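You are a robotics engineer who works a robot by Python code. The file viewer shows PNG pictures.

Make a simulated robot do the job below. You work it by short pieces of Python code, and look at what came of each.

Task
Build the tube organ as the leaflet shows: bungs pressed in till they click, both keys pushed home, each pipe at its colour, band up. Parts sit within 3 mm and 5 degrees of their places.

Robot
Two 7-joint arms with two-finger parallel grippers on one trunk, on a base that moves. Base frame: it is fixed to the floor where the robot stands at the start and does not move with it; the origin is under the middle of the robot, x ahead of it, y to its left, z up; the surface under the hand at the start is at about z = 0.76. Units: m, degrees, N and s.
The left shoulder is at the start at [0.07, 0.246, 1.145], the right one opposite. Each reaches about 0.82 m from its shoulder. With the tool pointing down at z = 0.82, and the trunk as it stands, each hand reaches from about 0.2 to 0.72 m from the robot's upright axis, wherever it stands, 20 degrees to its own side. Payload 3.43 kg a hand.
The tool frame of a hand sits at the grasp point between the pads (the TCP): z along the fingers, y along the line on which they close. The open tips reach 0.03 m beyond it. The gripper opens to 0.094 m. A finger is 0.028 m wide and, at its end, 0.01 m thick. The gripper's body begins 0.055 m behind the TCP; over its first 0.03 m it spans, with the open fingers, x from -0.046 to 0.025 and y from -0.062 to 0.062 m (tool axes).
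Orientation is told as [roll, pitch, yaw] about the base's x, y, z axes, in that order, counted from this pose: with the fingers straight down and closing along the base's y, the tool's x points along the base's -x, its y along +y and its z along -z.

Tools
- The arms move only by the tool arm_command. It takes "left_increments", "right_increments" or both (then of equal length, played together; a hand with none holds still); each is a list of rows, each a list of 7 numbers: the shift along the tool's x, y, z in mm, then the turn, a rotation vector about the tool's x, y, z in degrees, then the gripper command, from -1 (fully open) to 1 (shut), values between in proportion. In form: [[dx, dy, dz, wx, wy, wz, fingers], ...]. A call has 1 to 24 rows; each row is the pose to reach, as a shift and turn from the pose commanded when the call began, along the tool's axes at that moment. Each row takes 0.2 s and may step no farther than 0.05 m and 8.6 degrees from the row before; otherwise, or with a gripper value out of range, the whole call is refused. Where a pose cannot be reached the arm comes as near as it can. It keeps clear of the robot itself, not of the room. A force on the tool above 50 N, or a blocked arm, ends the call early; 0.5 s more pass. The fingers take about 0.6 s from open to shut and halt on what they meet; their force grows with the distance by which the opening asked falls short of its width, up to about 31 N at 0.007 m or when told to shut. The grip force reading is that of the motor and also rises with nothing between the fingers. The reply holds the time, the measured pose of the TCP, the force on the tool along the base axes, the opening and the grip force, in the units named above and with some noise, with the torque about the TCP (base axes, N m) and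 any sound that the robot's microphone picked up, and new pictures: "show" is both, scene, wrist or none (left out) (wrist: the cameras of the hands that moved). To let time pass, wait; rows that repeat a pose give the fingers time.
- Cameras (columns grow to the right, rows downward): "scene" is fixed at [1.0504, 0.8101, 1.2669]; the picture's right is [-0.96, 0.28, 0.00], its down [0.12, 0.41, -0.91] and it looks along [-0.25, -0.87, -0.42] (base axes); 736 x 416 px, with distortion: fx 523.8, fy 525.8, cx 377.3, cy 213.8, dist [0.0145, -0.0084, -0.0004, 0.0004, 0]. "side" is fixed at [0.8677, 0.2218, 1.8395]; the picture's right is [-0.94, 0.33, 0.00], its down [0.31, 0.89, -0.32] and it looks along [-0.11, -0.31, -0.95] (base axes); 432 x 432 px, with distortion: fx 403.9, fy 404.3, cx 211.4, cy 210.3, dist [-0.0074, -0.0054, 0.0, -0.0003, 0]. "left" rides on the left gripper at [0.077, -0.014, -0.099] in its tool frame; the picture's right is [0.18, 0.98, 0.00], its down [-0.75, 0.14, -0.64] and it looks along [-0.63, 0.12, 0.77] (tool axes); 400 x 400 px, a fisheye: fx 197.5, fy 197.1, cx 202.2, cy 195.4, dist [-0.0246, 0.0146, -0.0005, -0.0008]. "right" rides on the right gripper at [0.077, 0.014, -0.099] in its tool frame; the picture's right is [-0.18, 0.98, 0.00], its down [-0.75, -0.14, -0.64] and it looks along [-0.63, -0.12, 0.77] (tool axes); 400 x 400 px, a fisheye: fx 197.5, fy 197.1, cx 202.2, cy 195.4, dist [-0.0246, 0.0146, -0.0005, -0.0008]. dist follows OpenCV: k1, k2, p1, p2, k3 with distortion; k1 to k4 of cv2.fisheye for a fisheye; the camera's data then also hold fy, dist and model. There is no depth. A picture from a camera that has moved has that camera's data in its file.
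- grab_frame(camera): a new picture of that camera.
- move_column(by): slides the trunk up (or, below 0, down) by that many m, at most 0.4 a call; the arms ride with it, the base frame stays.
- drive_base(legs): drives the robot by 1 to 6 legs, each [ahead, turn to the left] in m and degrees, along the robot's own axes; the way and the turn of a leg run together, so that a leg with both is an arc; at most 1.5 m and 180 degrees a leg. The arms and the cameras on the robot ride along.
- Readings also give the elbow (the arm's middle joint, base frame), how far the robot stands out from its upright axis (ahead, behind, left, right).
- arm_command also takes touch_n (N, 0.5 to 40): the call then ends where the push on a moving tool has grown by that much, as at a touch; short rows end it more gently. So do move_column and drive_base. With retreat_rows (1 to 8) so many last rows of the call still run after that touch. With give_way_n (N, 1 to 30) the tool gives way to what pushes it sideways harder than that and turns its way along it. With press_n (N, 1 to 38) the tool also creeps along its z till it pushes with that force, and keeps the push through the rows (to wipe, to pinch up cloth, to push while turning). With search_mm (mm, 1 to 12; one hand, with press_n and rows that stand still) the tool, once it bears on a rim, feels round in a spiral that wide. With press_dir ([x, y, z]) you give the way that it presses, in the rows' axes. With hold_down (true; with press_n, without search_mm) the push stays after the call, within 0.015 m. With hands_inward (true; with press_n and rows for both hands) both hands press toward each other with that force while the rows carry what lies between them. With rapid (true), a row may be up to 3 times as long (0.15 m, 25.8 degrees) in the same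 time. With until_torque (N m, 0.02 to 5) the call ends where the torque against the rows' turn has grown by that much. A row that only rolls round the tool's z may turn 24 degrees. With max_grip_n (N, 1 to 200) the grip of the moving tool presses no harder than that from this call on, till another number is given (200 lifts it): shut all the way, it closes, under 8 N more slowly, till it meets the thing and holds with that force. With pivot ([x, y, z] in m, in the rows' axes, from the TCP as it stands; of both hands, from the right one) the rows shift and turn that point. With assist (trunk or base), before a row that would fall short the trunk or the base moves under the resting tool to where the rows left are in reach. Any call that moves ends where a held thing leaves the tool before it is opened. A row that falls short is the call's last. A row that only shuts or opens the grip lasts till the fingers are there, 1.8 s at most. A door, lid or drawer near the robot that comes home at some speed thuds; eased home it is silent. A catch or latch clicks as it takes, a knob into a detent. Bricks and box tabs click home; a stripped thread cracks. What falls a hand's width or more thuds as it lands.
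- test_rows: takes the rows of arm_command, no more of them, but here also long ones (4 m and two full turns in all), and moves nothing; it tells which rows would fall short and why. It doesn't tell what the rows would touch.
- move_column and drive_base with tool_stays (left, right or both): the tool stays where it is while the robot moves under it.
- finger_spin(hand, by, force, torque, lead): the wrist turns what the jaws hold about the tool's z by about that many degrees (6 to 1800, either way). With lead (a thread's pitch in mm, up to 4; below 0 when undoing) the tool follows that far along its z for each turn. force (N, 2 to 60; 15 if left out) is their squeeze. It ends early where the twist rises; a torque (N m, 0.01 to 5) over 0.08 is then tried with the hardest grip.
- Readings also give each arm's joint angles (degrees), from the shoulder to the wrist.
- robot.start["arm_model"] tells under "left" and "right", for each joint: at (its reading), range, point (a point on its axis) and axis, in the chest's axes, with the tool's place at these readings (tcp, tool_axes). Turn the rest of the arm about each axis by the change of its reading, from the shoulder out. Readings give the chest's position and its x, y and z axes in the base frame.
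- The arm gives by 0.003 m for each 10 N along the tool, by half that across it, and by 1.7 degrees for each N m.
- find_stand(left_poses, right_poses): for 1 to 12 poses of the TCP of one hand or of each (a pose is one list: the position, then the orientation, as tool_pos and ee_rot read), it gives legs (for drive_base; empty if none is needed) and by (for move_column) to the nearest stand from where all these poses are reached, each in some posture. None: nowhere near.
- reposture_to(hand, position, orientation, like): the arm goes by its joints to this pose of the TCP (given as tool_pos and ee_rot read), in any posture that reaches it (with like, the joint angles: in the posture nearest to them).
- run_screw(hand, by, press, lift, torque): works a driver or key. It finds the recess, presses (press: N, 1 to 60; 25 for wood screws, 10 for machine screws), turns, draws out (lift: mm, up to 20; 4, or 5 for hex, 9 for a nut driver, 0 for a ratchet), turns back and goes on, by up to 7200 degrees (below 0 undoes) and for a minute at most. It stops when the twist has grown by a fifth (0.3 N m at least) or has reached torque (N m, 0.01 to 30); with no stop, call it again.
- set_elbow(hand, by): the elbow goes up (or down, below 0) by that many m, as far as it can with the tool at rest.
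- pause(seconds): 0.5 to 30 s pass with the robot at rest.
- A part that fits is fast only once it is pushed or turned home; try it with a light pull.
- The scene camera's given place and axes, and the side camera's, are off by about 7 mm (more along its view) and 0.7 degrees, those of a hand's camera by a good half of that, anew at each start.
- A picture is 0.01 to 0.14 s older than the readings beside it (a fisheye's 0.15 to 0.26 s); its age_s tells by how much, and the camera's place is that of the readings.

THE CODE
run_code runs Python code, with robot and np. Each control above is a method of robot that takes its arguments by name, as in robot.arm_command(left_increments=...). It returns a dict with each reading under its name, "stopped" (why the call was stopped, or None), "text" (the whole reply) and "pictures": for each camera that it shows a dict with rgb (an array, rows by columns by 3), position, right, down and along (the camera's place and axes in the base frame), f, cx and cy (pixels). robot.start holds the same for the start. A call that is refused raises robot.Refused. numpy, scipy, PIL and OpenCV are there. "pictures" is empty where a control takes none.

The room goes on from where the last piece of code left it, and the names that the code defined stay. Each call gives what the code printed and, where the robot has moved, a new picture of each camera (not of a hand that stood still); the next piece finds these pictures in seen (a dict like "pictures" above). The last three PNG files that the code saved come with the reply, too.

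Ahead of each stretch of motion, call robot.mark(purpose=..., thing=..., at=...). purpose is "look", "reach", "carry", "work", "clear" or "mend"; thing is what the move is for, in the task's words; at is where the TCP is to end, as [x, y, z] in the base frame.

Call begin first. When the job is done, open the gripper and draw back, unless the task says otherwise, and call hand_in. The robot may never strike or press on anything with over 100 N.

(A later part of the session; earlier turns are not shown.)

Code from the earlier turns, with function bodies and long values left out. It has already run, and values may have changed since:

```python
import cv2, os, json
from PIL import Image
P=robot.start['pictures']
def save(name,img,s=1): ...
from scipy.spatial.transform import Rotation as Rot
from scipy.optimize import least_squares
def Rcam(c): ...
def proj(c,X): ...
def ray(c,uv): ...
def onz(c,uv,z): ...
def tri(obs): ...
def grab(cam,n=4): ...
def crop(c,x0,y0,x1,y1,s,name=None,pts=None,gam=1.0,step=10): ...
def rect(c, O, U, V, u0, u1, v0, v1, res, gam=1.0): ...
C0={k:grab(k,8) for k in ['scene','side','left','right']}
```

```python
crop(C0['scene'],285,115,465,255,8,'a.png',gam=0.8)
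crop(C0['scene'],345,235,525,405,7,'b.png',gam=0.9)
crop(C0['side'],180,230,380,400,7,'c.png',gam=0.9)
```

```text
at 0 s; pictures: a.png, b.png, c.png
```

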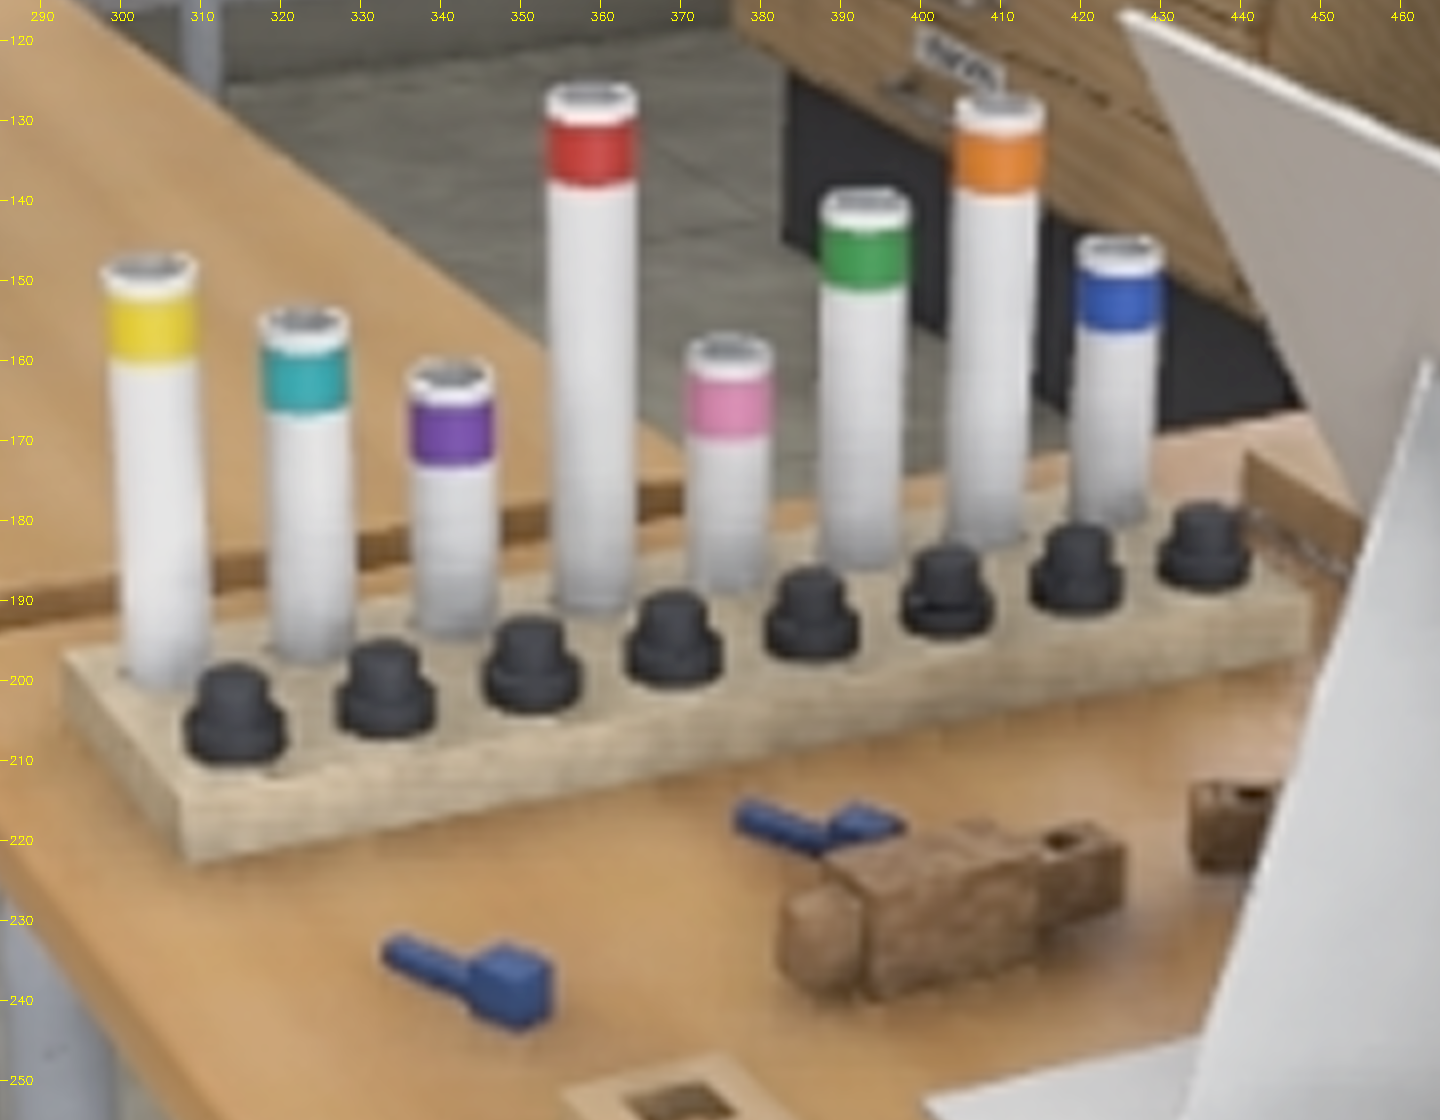

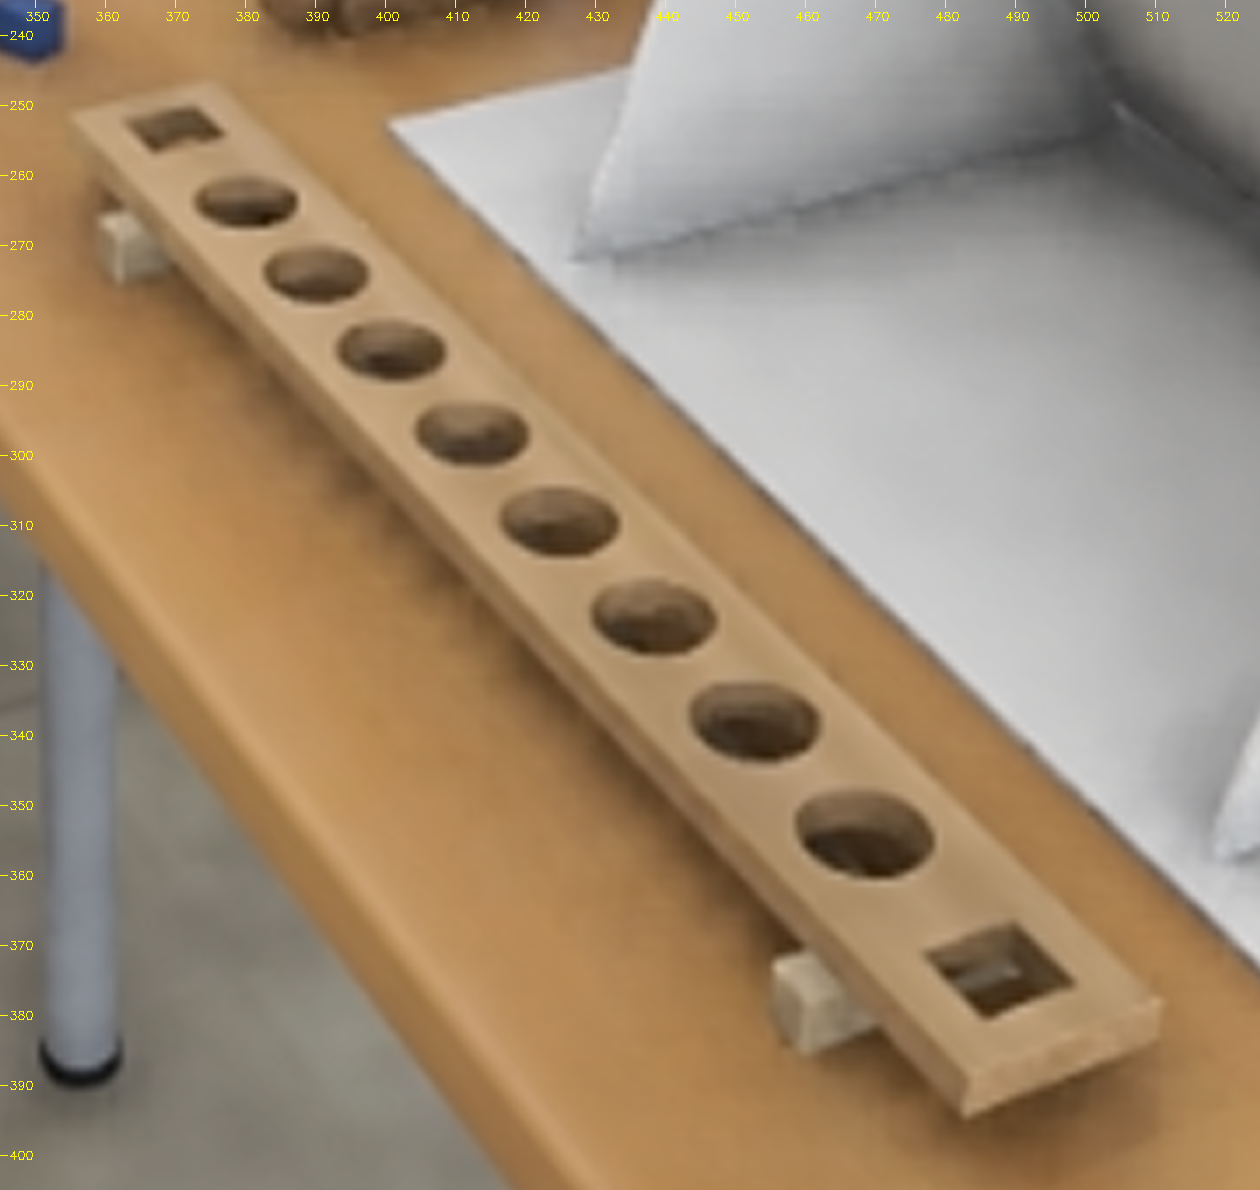

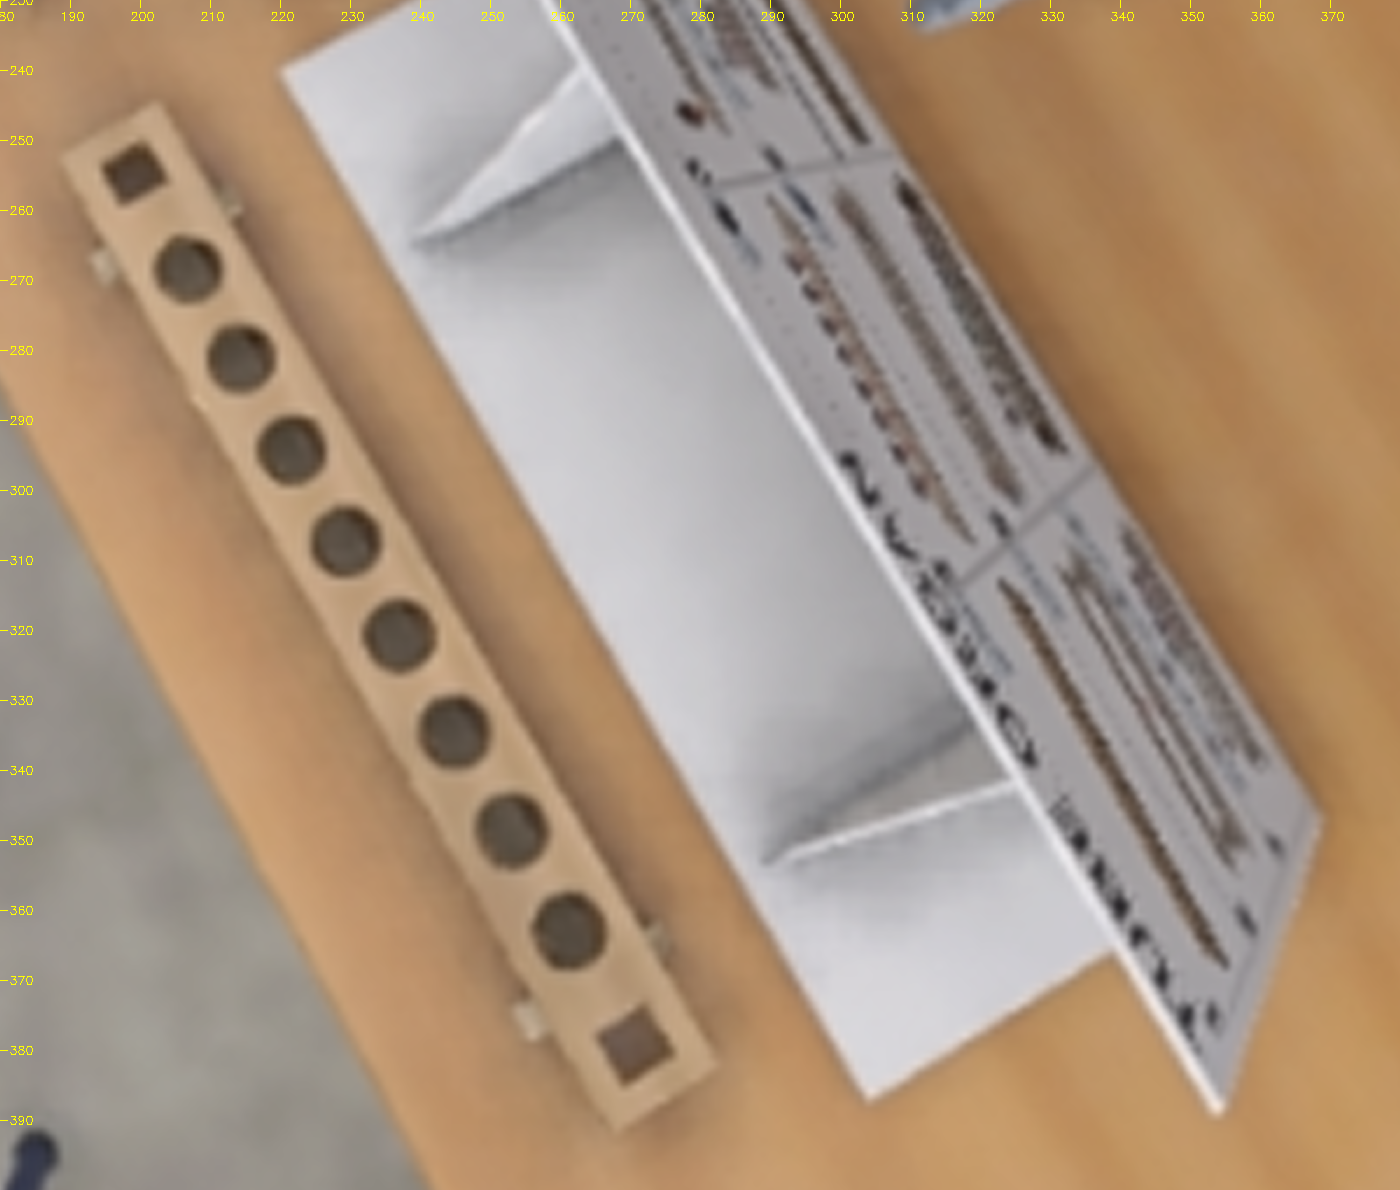

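```python
OBS=[]  # (view, point, uv, sigma)
def add(view,x0,y0,s,d,sig=0.3):
    for k,p in d.items(): OBS.append((view,k,np.array([x0+p[0]/s,y0+p[1]/s]),sig))
add('right',180,60,6,dict(M0=(220,447),H1=(343,410),H2=(454,380),H3=(562,351),H4=(665,326),H5=(763,304),H6=(854,285),H7=(938,269),H8=(1016,255),M9=(1094,243),blue=(331,838)))
add('right',180,60,6,dict(bc0=(110,352),bc1=(203,572),bc2=(1130,336),bc3=(1130,136),tc0=(214,655),tc1=(499,574),lf0=(930,540)),0.6)
add('left',0,0,6,dict(M9=(1157,82),H8=(1010,87),H7=(883,98),H6=(762,117),H5=(648,141),H4=(543,168),H3=(448,198),H2=(361,230),blue=(99,612),orange=(35,793),green=(121,872),pink=(225,919),red=(146,1146),purple=(292,1108),teal=(310,1225),pAh=(714,650),pBh=(751,808)))
add('left',0,0,6,dict(bc1=(183,412),bc2=(1228,207),tc0=(197,510),tc1=(423,430),lf0=(932,470)),0.6)
add('side',120,90,6,dict(M0=(887,110),H1=(931,175),H2=(972,235),H3=(1014,296),H4=(1057,357),H5=(1100,419),yellow=(94,358),teal=(192,335),purple=(287,317),red=(363,186),pink=(460,242),green=(545,154),orange=(633,81),blue=(713,103),pAh=(786,609),pBh=(672,679)))
add('side',120,90,6,dict(bc0=(930,46),bc1=(793,113),bc3=(1388,688),tc1=(831,316),tc2=(176,652),tc3=(70,452),lf0=(965,708),lt0=(718,660),ls0=(601,902)),0.6)
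add('side',180,230,7,dict(R0=(134,173),R1=(188,269),R2=(240,358),R3=(292,450),R4=(345,541),R5=(399,635),R6=(454,732),R7=(512,830),R8=(569,930),R9=(636,1046)))
add('side',180,230,7,dict(rc0=(61,156),rc1=(158,101),rc2=(720,1066),rc3=(620,1131),lt1=(1220,1112),ls1=(868,1102),lf1=(1324,820)),0.6)
add('scene',345,235,7,dict(R0=(175,129),R1=(247,201),R2=(316,274),R3=(391,350),R4=(472,434),R5=(559,521),R6=(654,617),R7=(754,722),R8=(865,834),R9=(1000,969)))
add('scene',345,235,7,dict(rc0=(70,114),rc1=(217,82),rc2=(1163,1000),rc3=(967,1073),ls0=(388,122)),0.6)
add('scene',285,115,8,dict(yellow=(150,268),teal=(304,320),purple=(451,374),red=(591,95),pink=(730,350),green=(866,201),orange=(1000,104),blue=(1120,247),pBh=(1064,841),pAh=(1251,794)))
add('scene',285,115,8,dict(tc3=(62,657),tc2=(183,797),tc1=(1312,595),bc1=(1247,450),lt0=(1120,14)),0.6)
add('scene',0,0,1,dict(lt1=(620,206.5),ls1=(555,401),lf1=(659,357)),1.2)
def corr(c,p):
    R=Rot.from_rotvec(p[3:]).as_matrix(); d=dict(c)
    d['position']=c['position']+p[:3]
    for k in ['right','down','along']: d[k]=R@c[k]
    return d
views=['scene','side','left','right']
names=sorted({o[1] for o in OBS if sum(q[1]==o[1] for q in OBS)>1})
X0=np.array([tri([(C0[o[0]],o[2]) for o in OBS if o[1]==n])[0] for n in names])
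sg={'scene':(.005,.5),'side':(.005,.5),'left':(.003,.3),'right':(.003,.3)}
def res(x):
    cs={v:corr(C0[v],x[6*i:6*i+6]) for i,v in enumerate(views)}
    X=dict(zip(names,x[24:].reshape(-1,3))); r=[]
    for v,n,uv,s in OBS:
        if n in X: r+=list((proj(cs[v],X[n])-uv)/s)
    for i,v in enumerate(views):
        r+=list(x[6*i:6*i+3]/sg[v][0])+list(x[6*i+3:6*i+6]/np.radians(sg[v][1]))
    for grp in (['M0','M9']+['H%d'%i for i in range(1,9)],['R%d'%i for i in range(10)],['tc0','tc1','tc2','tc3']):
        z=np.array([X[g][2] for g in grp]); r+=list((z-z.mean())/0.0003)
    return np.array(r)
sol=least_squares(res,np.r_[np.zeros(24),X0.ravel()],loss='soft_l1',x_scale=0.01)
x=sol.x; print(np.sqrt(np.mean(sol.fun**2)))
CC={v:corr(C0[v],x[6*i:6*i+6]) for i,v in enumerate(views)}
for i,v in enumerate(views): print(v,x[6*i:6*i+3]*1000,np.degrees(x[6*i+3:6*i+6]))
X=dict(zip(names,x[24:].reshape(-1,3)))
for n in names: print(n,X[n],[ (o[0],np.round(proj(CC[o[0]],X[n])-o[2],1).tolist()) for o in OBS if o[1]==n])
```

```text
0.6279823665016502
scene [ 0.3711 -0.9336 -4.5037] [ 0.4404  0.5503 -0.2282]
side [ 1.9708  1.1403 -5.374 ] [ 0.1251  0.0804 -0.3285]
left [-1.8189  5.1915  1.9559] [ 0.0855 -0.438   0.4723]
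right [ 0.7879 -5.8276  0.9252] [-0.0408 -0.0809 -0.1994]
H1 [ 0.4734 -0.3209  0.7825] [('right', [0.0, 0.0]), ('side', [0.0, -0.0])]
H2 [ 0.4673 -0.2829  0.7825] [('right', [0.0, -0.1]), ('left', [0.0, 0.1]), ('side', [0.0, -0.0])]
H3 [ 0.4608 -0.2449  0.7825] [('right', [-0.0, -0.0]), ('left', [0.0, 0.1]), ('side', [0.1, -0.0])]
H4 [ 0.4544 -0.2072  0.7826] [('right', [-0.1, -0.0]), ('left', [0.0, 0.0]), ('side', [0.0, 0.0])]
H5 [ 0.4481 -0.1694  0.7826] [('right', [-0.1, 0.0]), ('left', [-0.0, -0.0]), ('side', [0.1, 0.2])]
H6 [ 0.4417 -0.1313  0.7825] [('right', [-0.0, 0.0]), ('left', [0.0, -0.0])]
H7 [ 0.4353 -0.0937  0.7825] [('right', [0.0, -0.0]), ('left', [-0.0, 0.0])]
H8 [ 0.4291 -0.0559  0.7825] [('right', [-0.0, 0.1]), ('left', [0.0, -0.1])]
M0 [ 0.4802 -0.3629  0.7825] [('right', [0.0, -0.0]), ('side', [-0.0, -0.0])]
M9 [ 0.4222 -0.0139  0.7825] [('right', [0.1, 0.1]), ('left', [-0.0, -0.1])]
R0 [ 0.8203 -0.0072  0.782 ] [('side', [0.1, 0.1]), ('scene', [-0.0, -0.1])]
R1 [0.8128 0.034  0.782 ] [('side', [0.2, -0.1]), ('scene', [-0.1, 0.1])]
R2 [0.806  0.0718 0.782 ] [('side', [-0.0, 0.0]), ('scene', [0.0, -0.0])]
R3 [0.7992 0.1096 0.7821] [('side', [-0.0, -0.1]), ('scene', [0.0, 0.1])]
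R4 [0.7922 0.1471 0.782 ] [('side', [0.0, 0.1]), ('scene', [-0.0, -0.1])]
R5 [0.7852 0.1845 0.782 ] [('side', [0.0, 0.0]), ('scene', [-0.0, -0.0])]
R6 [0.7782 0.2223 0.782 ] [('side', [0.2, -0.0]), ('scene', [-0.1, 0.0])]
R7 [0.7714 0.26   0.782 ] [('side', [-0.1, 0.1]), ('scene', [0.1, -0.1])]
R8 [0.7644 0.2976 0.782 ] [('side', [0.0, 0.1]), ('scene', [-0.0, -0.1])]
R9 [0.7565 0.3394 0.7821] [('side', [-0.1, -0.2]), ('scene', [0.0, 0.2])]
bc0 [ 0.4427 -0.3927  0.7769] [('right', [-0.1, 0.1]), ('side', [0.2, 0.2])]
bc1 [ 0.5256 -0.3761  0.7828] [('right', [-0.1, -0.2]), ('left', [0.2, 0.1]), ('side', [-0.0, 0.2]), ('scene', [-0.1, -0.5])]
bc2 [0.4601 0.0145 0.7824] [('right', [0.0, -0.0]), ('left', [-0.0, 0.0])]
bc3 [ 0.3776 -0.      0.7834] [('right', [-0.1, 0.1]), ('side', [0.1, 0.0])]
blue [ 0.585  -0.3471  0.8639] [('right', [-0.1, 0.0]), ('left', [-0.1, 0.0]), ('side', [0.1, 0.1]), ('scene', [0.0, 0.0])]
green [ 0.6728 -0.3326  0.8899] [('left', [0.1, -0.0]), ('side', [0.0, -0.0]), ('scene', [-0.1, -0.0])]
lf0 [ 0.5614 -0.0637  0.7612] [('right', [0.3, -0.2]), ('left', [0.2, -0.1]), ('side', [-0.9, -0.3])]
lf1 [0.4928 0.3552 0.763 ] [('side', [-0.1, -0.0]), ('scene', [0.3, -0.1])]
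ls0 [ 0.7521 -0.0307  0.7611] [('side', [0.0, -0.0]), ('scene', [-0.0, -0.0])]
ls1 [0.6839 0.3867 0.7605] [('side', [0.2, 0.0]), ('scene', [-0.5, 0.0])]
lt0 [ 0.7119 -0.0384  1.0238] [('side', [-0.2, -0.0]), ('scene', [0.2, -0.0])]
lt1 [0.6438 0.3794 1.0262] [('side', [0.0, 0.0]), ('scene', [-0.0, 0.0])]
orange [ 0.6294 -0.3394  0.9147] [('left', [-0.0, -0.2]), ('side', [-0.0, 0.2]), ('scene', [-0.2, -0.2])]
pAh [ 0.6266 -0.1295  0.7829] [('left', [0.2, -0.2]), ('side', [-0.4, -0.0]), ('scene', [-0.0, -0.1])]
pBh [ 0.6864 -0.1143  0.7832] [('left', [0.1, 0.0]), ('side', [0.5, -0.2]), ('scene', [-0.3, 0.0])]
pink [ 0.7163 -0.3258  0.849 ] [('left', [-0.1, 0.2]), ('side', [0.2, -0.1]), ('scene', [-0.0, 0.2])]
purple [ 0.8037 -0.3131  0.8537] [('left', [0.0, 0.1]), ('side', [-0.0, -0.1]), ('scene', [0.1, 0.1])]
rc0 [ 0.8447 -0.0231  0.7813] [('side', [-0.1, 0.0]), ('scene', [0.1, 0.0])]
rc1 [ 0.802  -0.031   0.7807] [('side', [0.2, -0.0]), ('scene', [-0.2, -0.0])]
rc2 [0.7317 0.3555 0.783 ] [('side', [0.1, 0.0]), ('scene', [-0.0, 0.0])]
rc3 [0.7744 0.3621 0.7823] [('side', [-1.1, -0.0]), ('scene', [0.3, -0.0])]
red [ 0.7602 -0.3189  0.9318] [('left', [0.0, -0.0]), ('side', [-0.1, 0.0]), ('scene', [0.1, -0.0])]
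tc0 [ 0.567  -0.378   0.7757] [('right', [-0.1, 0.5]), ('left', [0.2, -0.5])]
tc1 [ 0.5474 -0.2677  0.7757] [('right', [0.4, -0.3]), ('left', [-4.2, 0.8]), ('side', [-0.1, -0.0]), ('scene', [0.5, 0.3])]
tc2 [ 0.902  -0.2076  0.7757] [('side', [-0.9, -0.3]), ('scene', [0.5, 1.6])]
tc3 [ 0.9192 -0.3205  0.7757] [('side', [-0.2, 0.2]), ('scene', [0.2, -0.3])]
teal [ 0.8478 -0.3051  0.8766] [('left', [-0.3, 0.0]), ('side', [-0.0, 0.2]), ('scene', [0.0, 0.0])]
yellow [ 0.8913 -0.2974  0.8979] [('side', [-0.1, 0.0]), ('scene', [0.1, 0.0])]
at 0 s; pictures: none, as the robot has not moved
```

```python
def topview(c,z,x0,x1,y0,y1,res,name=None,gam=0.8,step=0.01,pts=None):
    # x up, y left
    o=rect(c,[0,0,z],[0,-1,0],[-1,0,0],-y1,-y0,-x1,-x0,res,gam).copy()
    for x in np.arange(np.ceil(x0/step)*step,x1,step):
        v=int(round((x1-x)/res)); cv2.line(o,(0,v),(8,v),(255,255,0),1); cv2.putText(o,'%d'%round(x*1000),(9,v+4),0,.4,(255,255,0),1)
    for y in np.arange(np.ceil(y0/step)*step,y1,step):
        u=int(round((y1-y)/res)); cv2.line(o,(u,0),(u,8),(255,255,0),1); cv2.putText(o,'%d'%round(y*1000),(u-14,20),0,.4,(255,255,0),1)
    if pts is not None:
        for p in np.asarray(pts).reshape(-1,np.shape(pts)[-1]):
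            cv2.circle(o,(int(round((y1-p[1])/res)),int(round((x1-p[0])/res))),2,(0,255,0),-1)
    if name: Image.fromarray(o).save(name)
    return o
a=topview(CC['side'],0.785,0.51,0.87,-0.22,-0.05,0.0003,step=0.02)
b=topview(CC['left'],0.785,0.51,0.87,-0.22,-0.05,0.0003,step=0.02)
save('a.png',np.hstack([a,b]))
O=X['lt1'];U=X['lt0']-X['lt1'];V=(X['lf0']-X['lt0']+X['lf1']-X['lt1'])/2
L1=np.linalg.norm(U);L2=np.linalg.norm(V);print(L1,L2)
LF=(O,U/L1,V/L2,L1,L2)
save('b.png',rect(CC['left'],O,U/L1,V/L2,-.01,L1+.01,-.01,L2+.01,0.0003,0.8))
save('c.png',rect(CC['right'],O,U/L1,V/L2,-.01,L1+.01,-.01,L2+.01,0.0003,0.8))
```

```text
0.4233260731480675 0.3040728808767164
at 0 s; pictures: a.png, b.png, c.png
```

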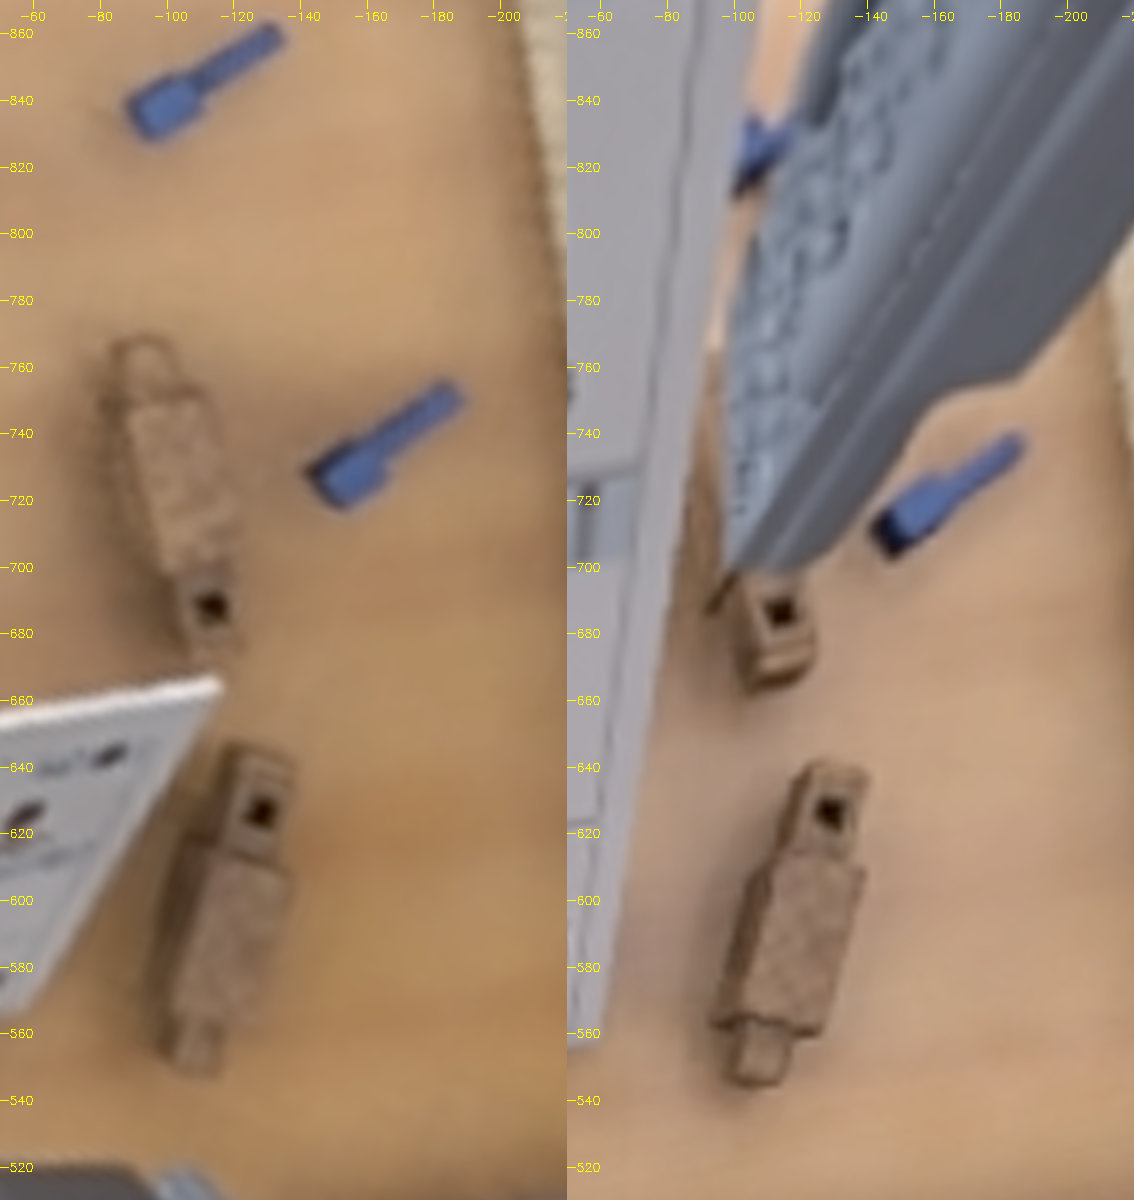

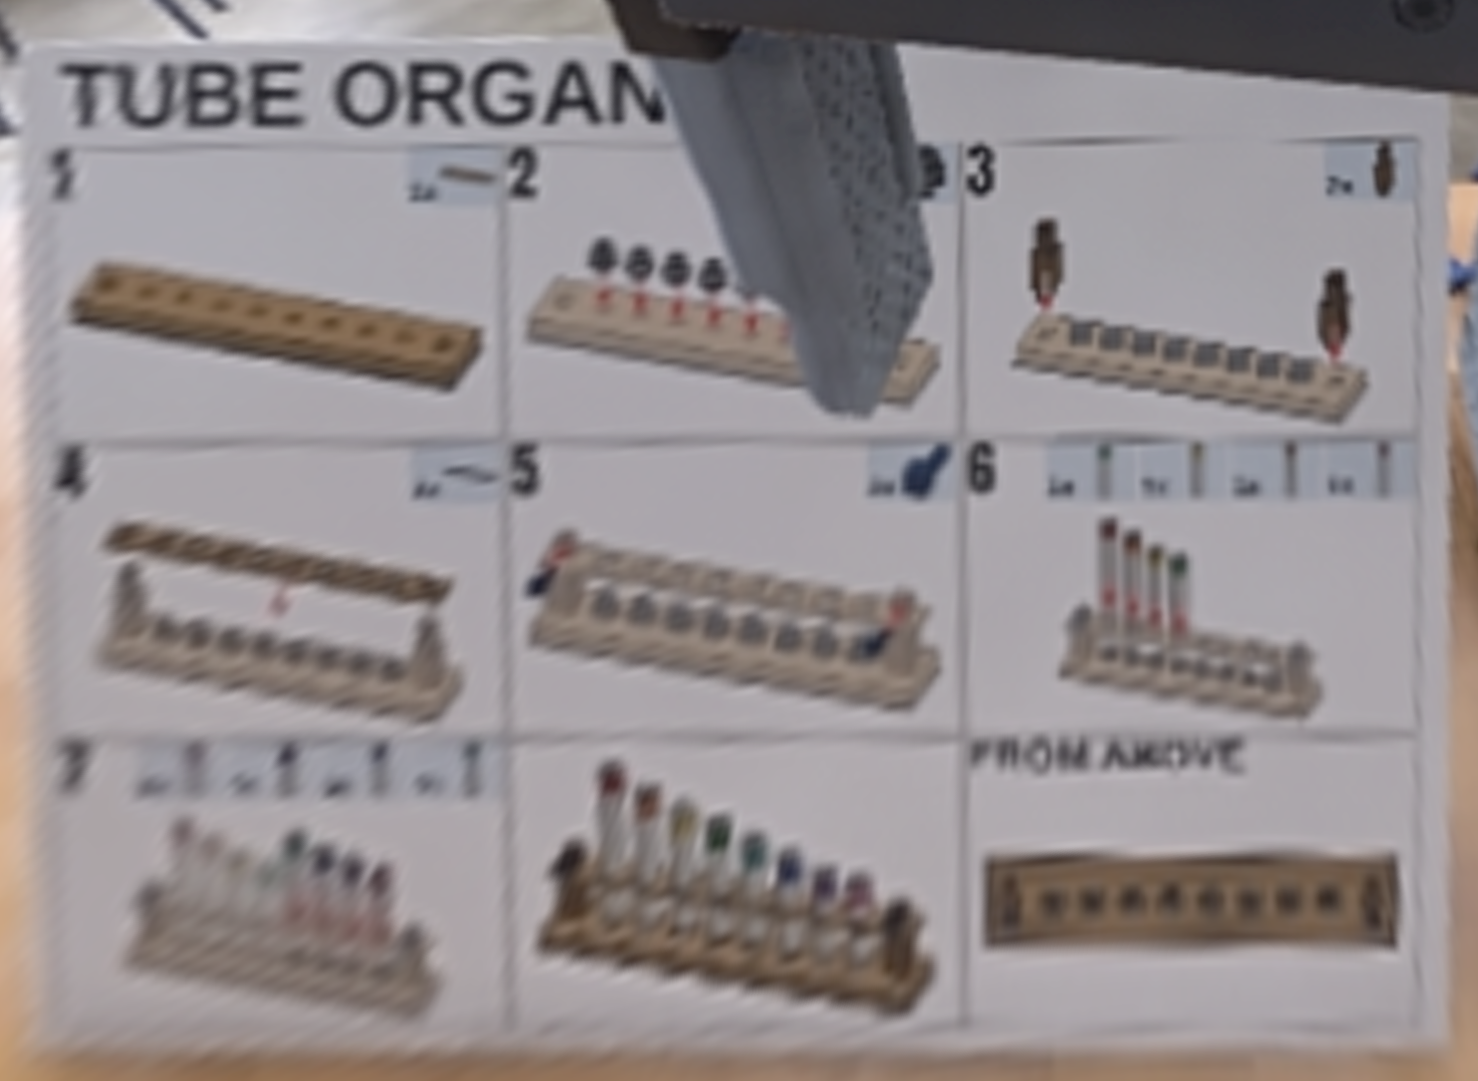

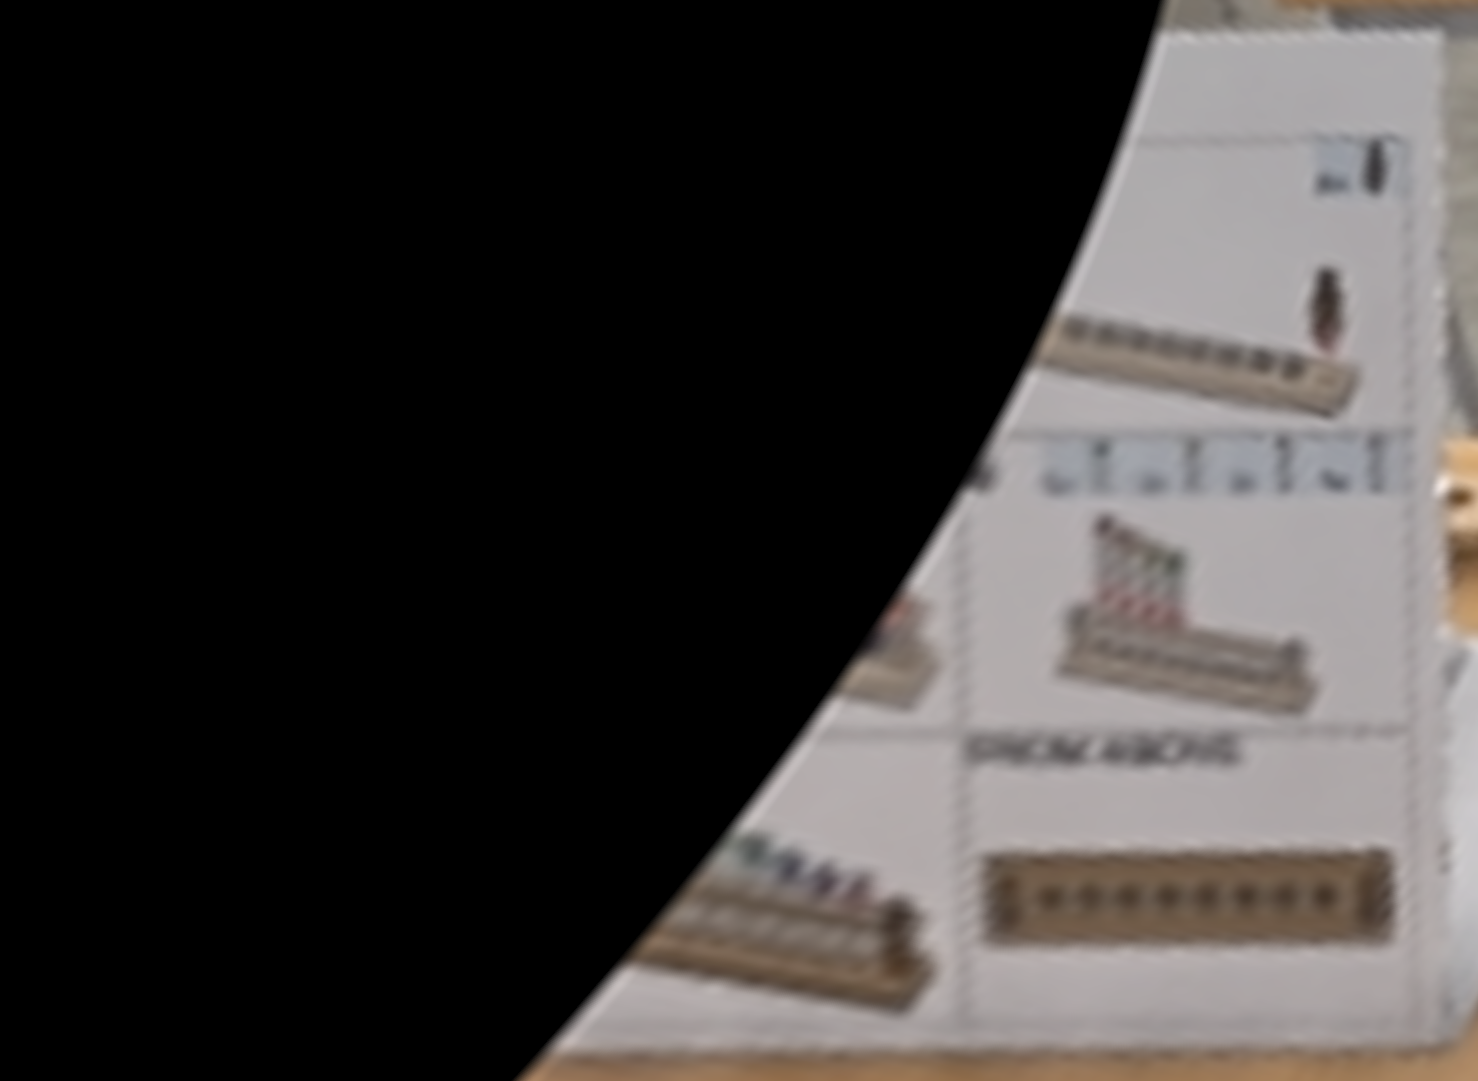

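```python
import time
HB=np.array([X[k] for k in ['M0']+['H%d'%i for i in range(1,9)]+['M9']])
d=HB[-1]-HB[0]; YAW=np.degrees(np.arctan2(-d[0],d[1])); print('yaw',YAW,np.linalg.norm(np.diff(HB,axis=0),axis=1))
RB=Rot.from_euler('z',YAW,degrees=True).as_matrix(); Uax,Vax,Zax=RB.T
toB=lambda p:np.asarray(p)@RB
fromB=lambda q:np.asarray(q)@RB.T
for n in names: print(n,toB(X[n]))
s=CC['side']
for uv in [(282,73),(400,245),(432,278),(112,157),(262,432)]: print('table',toB(onz(s,uv,0.76)))
crop(C0['scene'],456,0,736,330,4.5,'a.png',gam=0.7,step=20)
crop(C0['side'],270,0,432,290,4.5,'b.png',gam=0.6,step=20)
save('c.png',np.hstack([crop(C0['left'],0,0,400,400,2,gam=0.6,step=20),crop(C0['right'],0,0,400,400,2,gam=0.6,step=20)]))
```

```text
yaw 9.434129304002306 [0.0425 0.0385 0.0386 0.0382 0.0384 0.0386 0.0382 0.0382 0.0426]
H1 [ 0.4144 -0.3942  0.7825]
H2 [ 0.4146 -0.3556  0.7825]
H3 [ 0.4144 -0.3171  0.7825]
H4 [ 0.4142 -0.2789  0.7826]
H5 [ 0.4143 -0.2406  0.7826]
H6 [ 0.4142 -0.202   0.7825]
H7 [ 0.414  -0.1638  0.7825]
H8 [ 0.4142 -0.1255  0.7825]
M0 [ 0.4142 -0.4367  0.7825]
M9 [ 0.4142 -0.0829  0.7825]
R0 [ 0.808  -0.1416  0.782 ]
R1 [ 0.8074 -0.0997  0.782 ]
R2 [ 0.8069 -0.0613  0.782 ]
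R3 [ 0.8064 -0.0229  0.7821]
R4 [0.8056 0.0153 0.782 ]
R5 [0.8048 0.0532 0.782 ]
R6 [0.8041 0.0917 0.782 ]
R7 [0.8036 0.1301 0.782 ]
R8 [0.8028 0.1682 0.782 ]
R9 [0.8019 0.2109 0.7821]
bc0 [ 0.3724 -0.46    0.7769]
bc1 [ 0.4569 -0.4571  0.7828]
bc2 [ 0.4563 -0.0611  0.7824]
bc3 [ 0.3725 -0.0619  0.7834]
blue [ 0.5201 -0.4383  0.8639]
green [ 0.6091 -0.4384  0.8899]
lf0 [ 0.5434 -0.1549  0.7612]
lf1 [0.5443 0.2696 0.763 ]
ls0 [ 0.7369 -0.1536  0.7611]
ls1 [0.7381 0.2693 0.7605]
lt0 [ 0.696  -0.1546  1.0238]
lt1 [0.6973 0.2688 1.0262]
orange [ 0.5652 -0.438   0.9147]
pAh [ 0.5969 -0.2305  0.7829]
pBh [ 0.6584 -0.2252  0.7832]
pink [ 0.6532 -0.4388  0.849 ]
purple [ 0.7415 -0.4406  0.8537]
rc0 [ 0.8295 -0.1613  0.7813]
rc1 [ 0.7861 -0.162   0.7807]
rc2 [0.78   0.2308 0.783 ]
rc3 [0.8233 0.2303 0.7823]
red [ 0.6976 -0.4392  0.9318]
tc0 [ 0.4974 -0.4658  0.7757]
tc1 [ 0.4961 -0.3538  0.7757]
tc2 [ 0.8558 -0.3527  0.7757]
tc3 [ 0.8542 -0.4668  0.7757]
teal [ 0.7863 -0.4399  0.8766]
yellow [ 0.8305 -0.4395  0.8979]
table [ 0.2963 -0.5366  0.76  ]
table [0.312  0.0956 0.76  ]
table [0.2923 0.2097 0.76  ]
table [ 0.892  -0.5274  0.76  ]
table [0.879  0.3028 0.76  ]
at 0 s; pictures: a.png, b.png, c.png
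```

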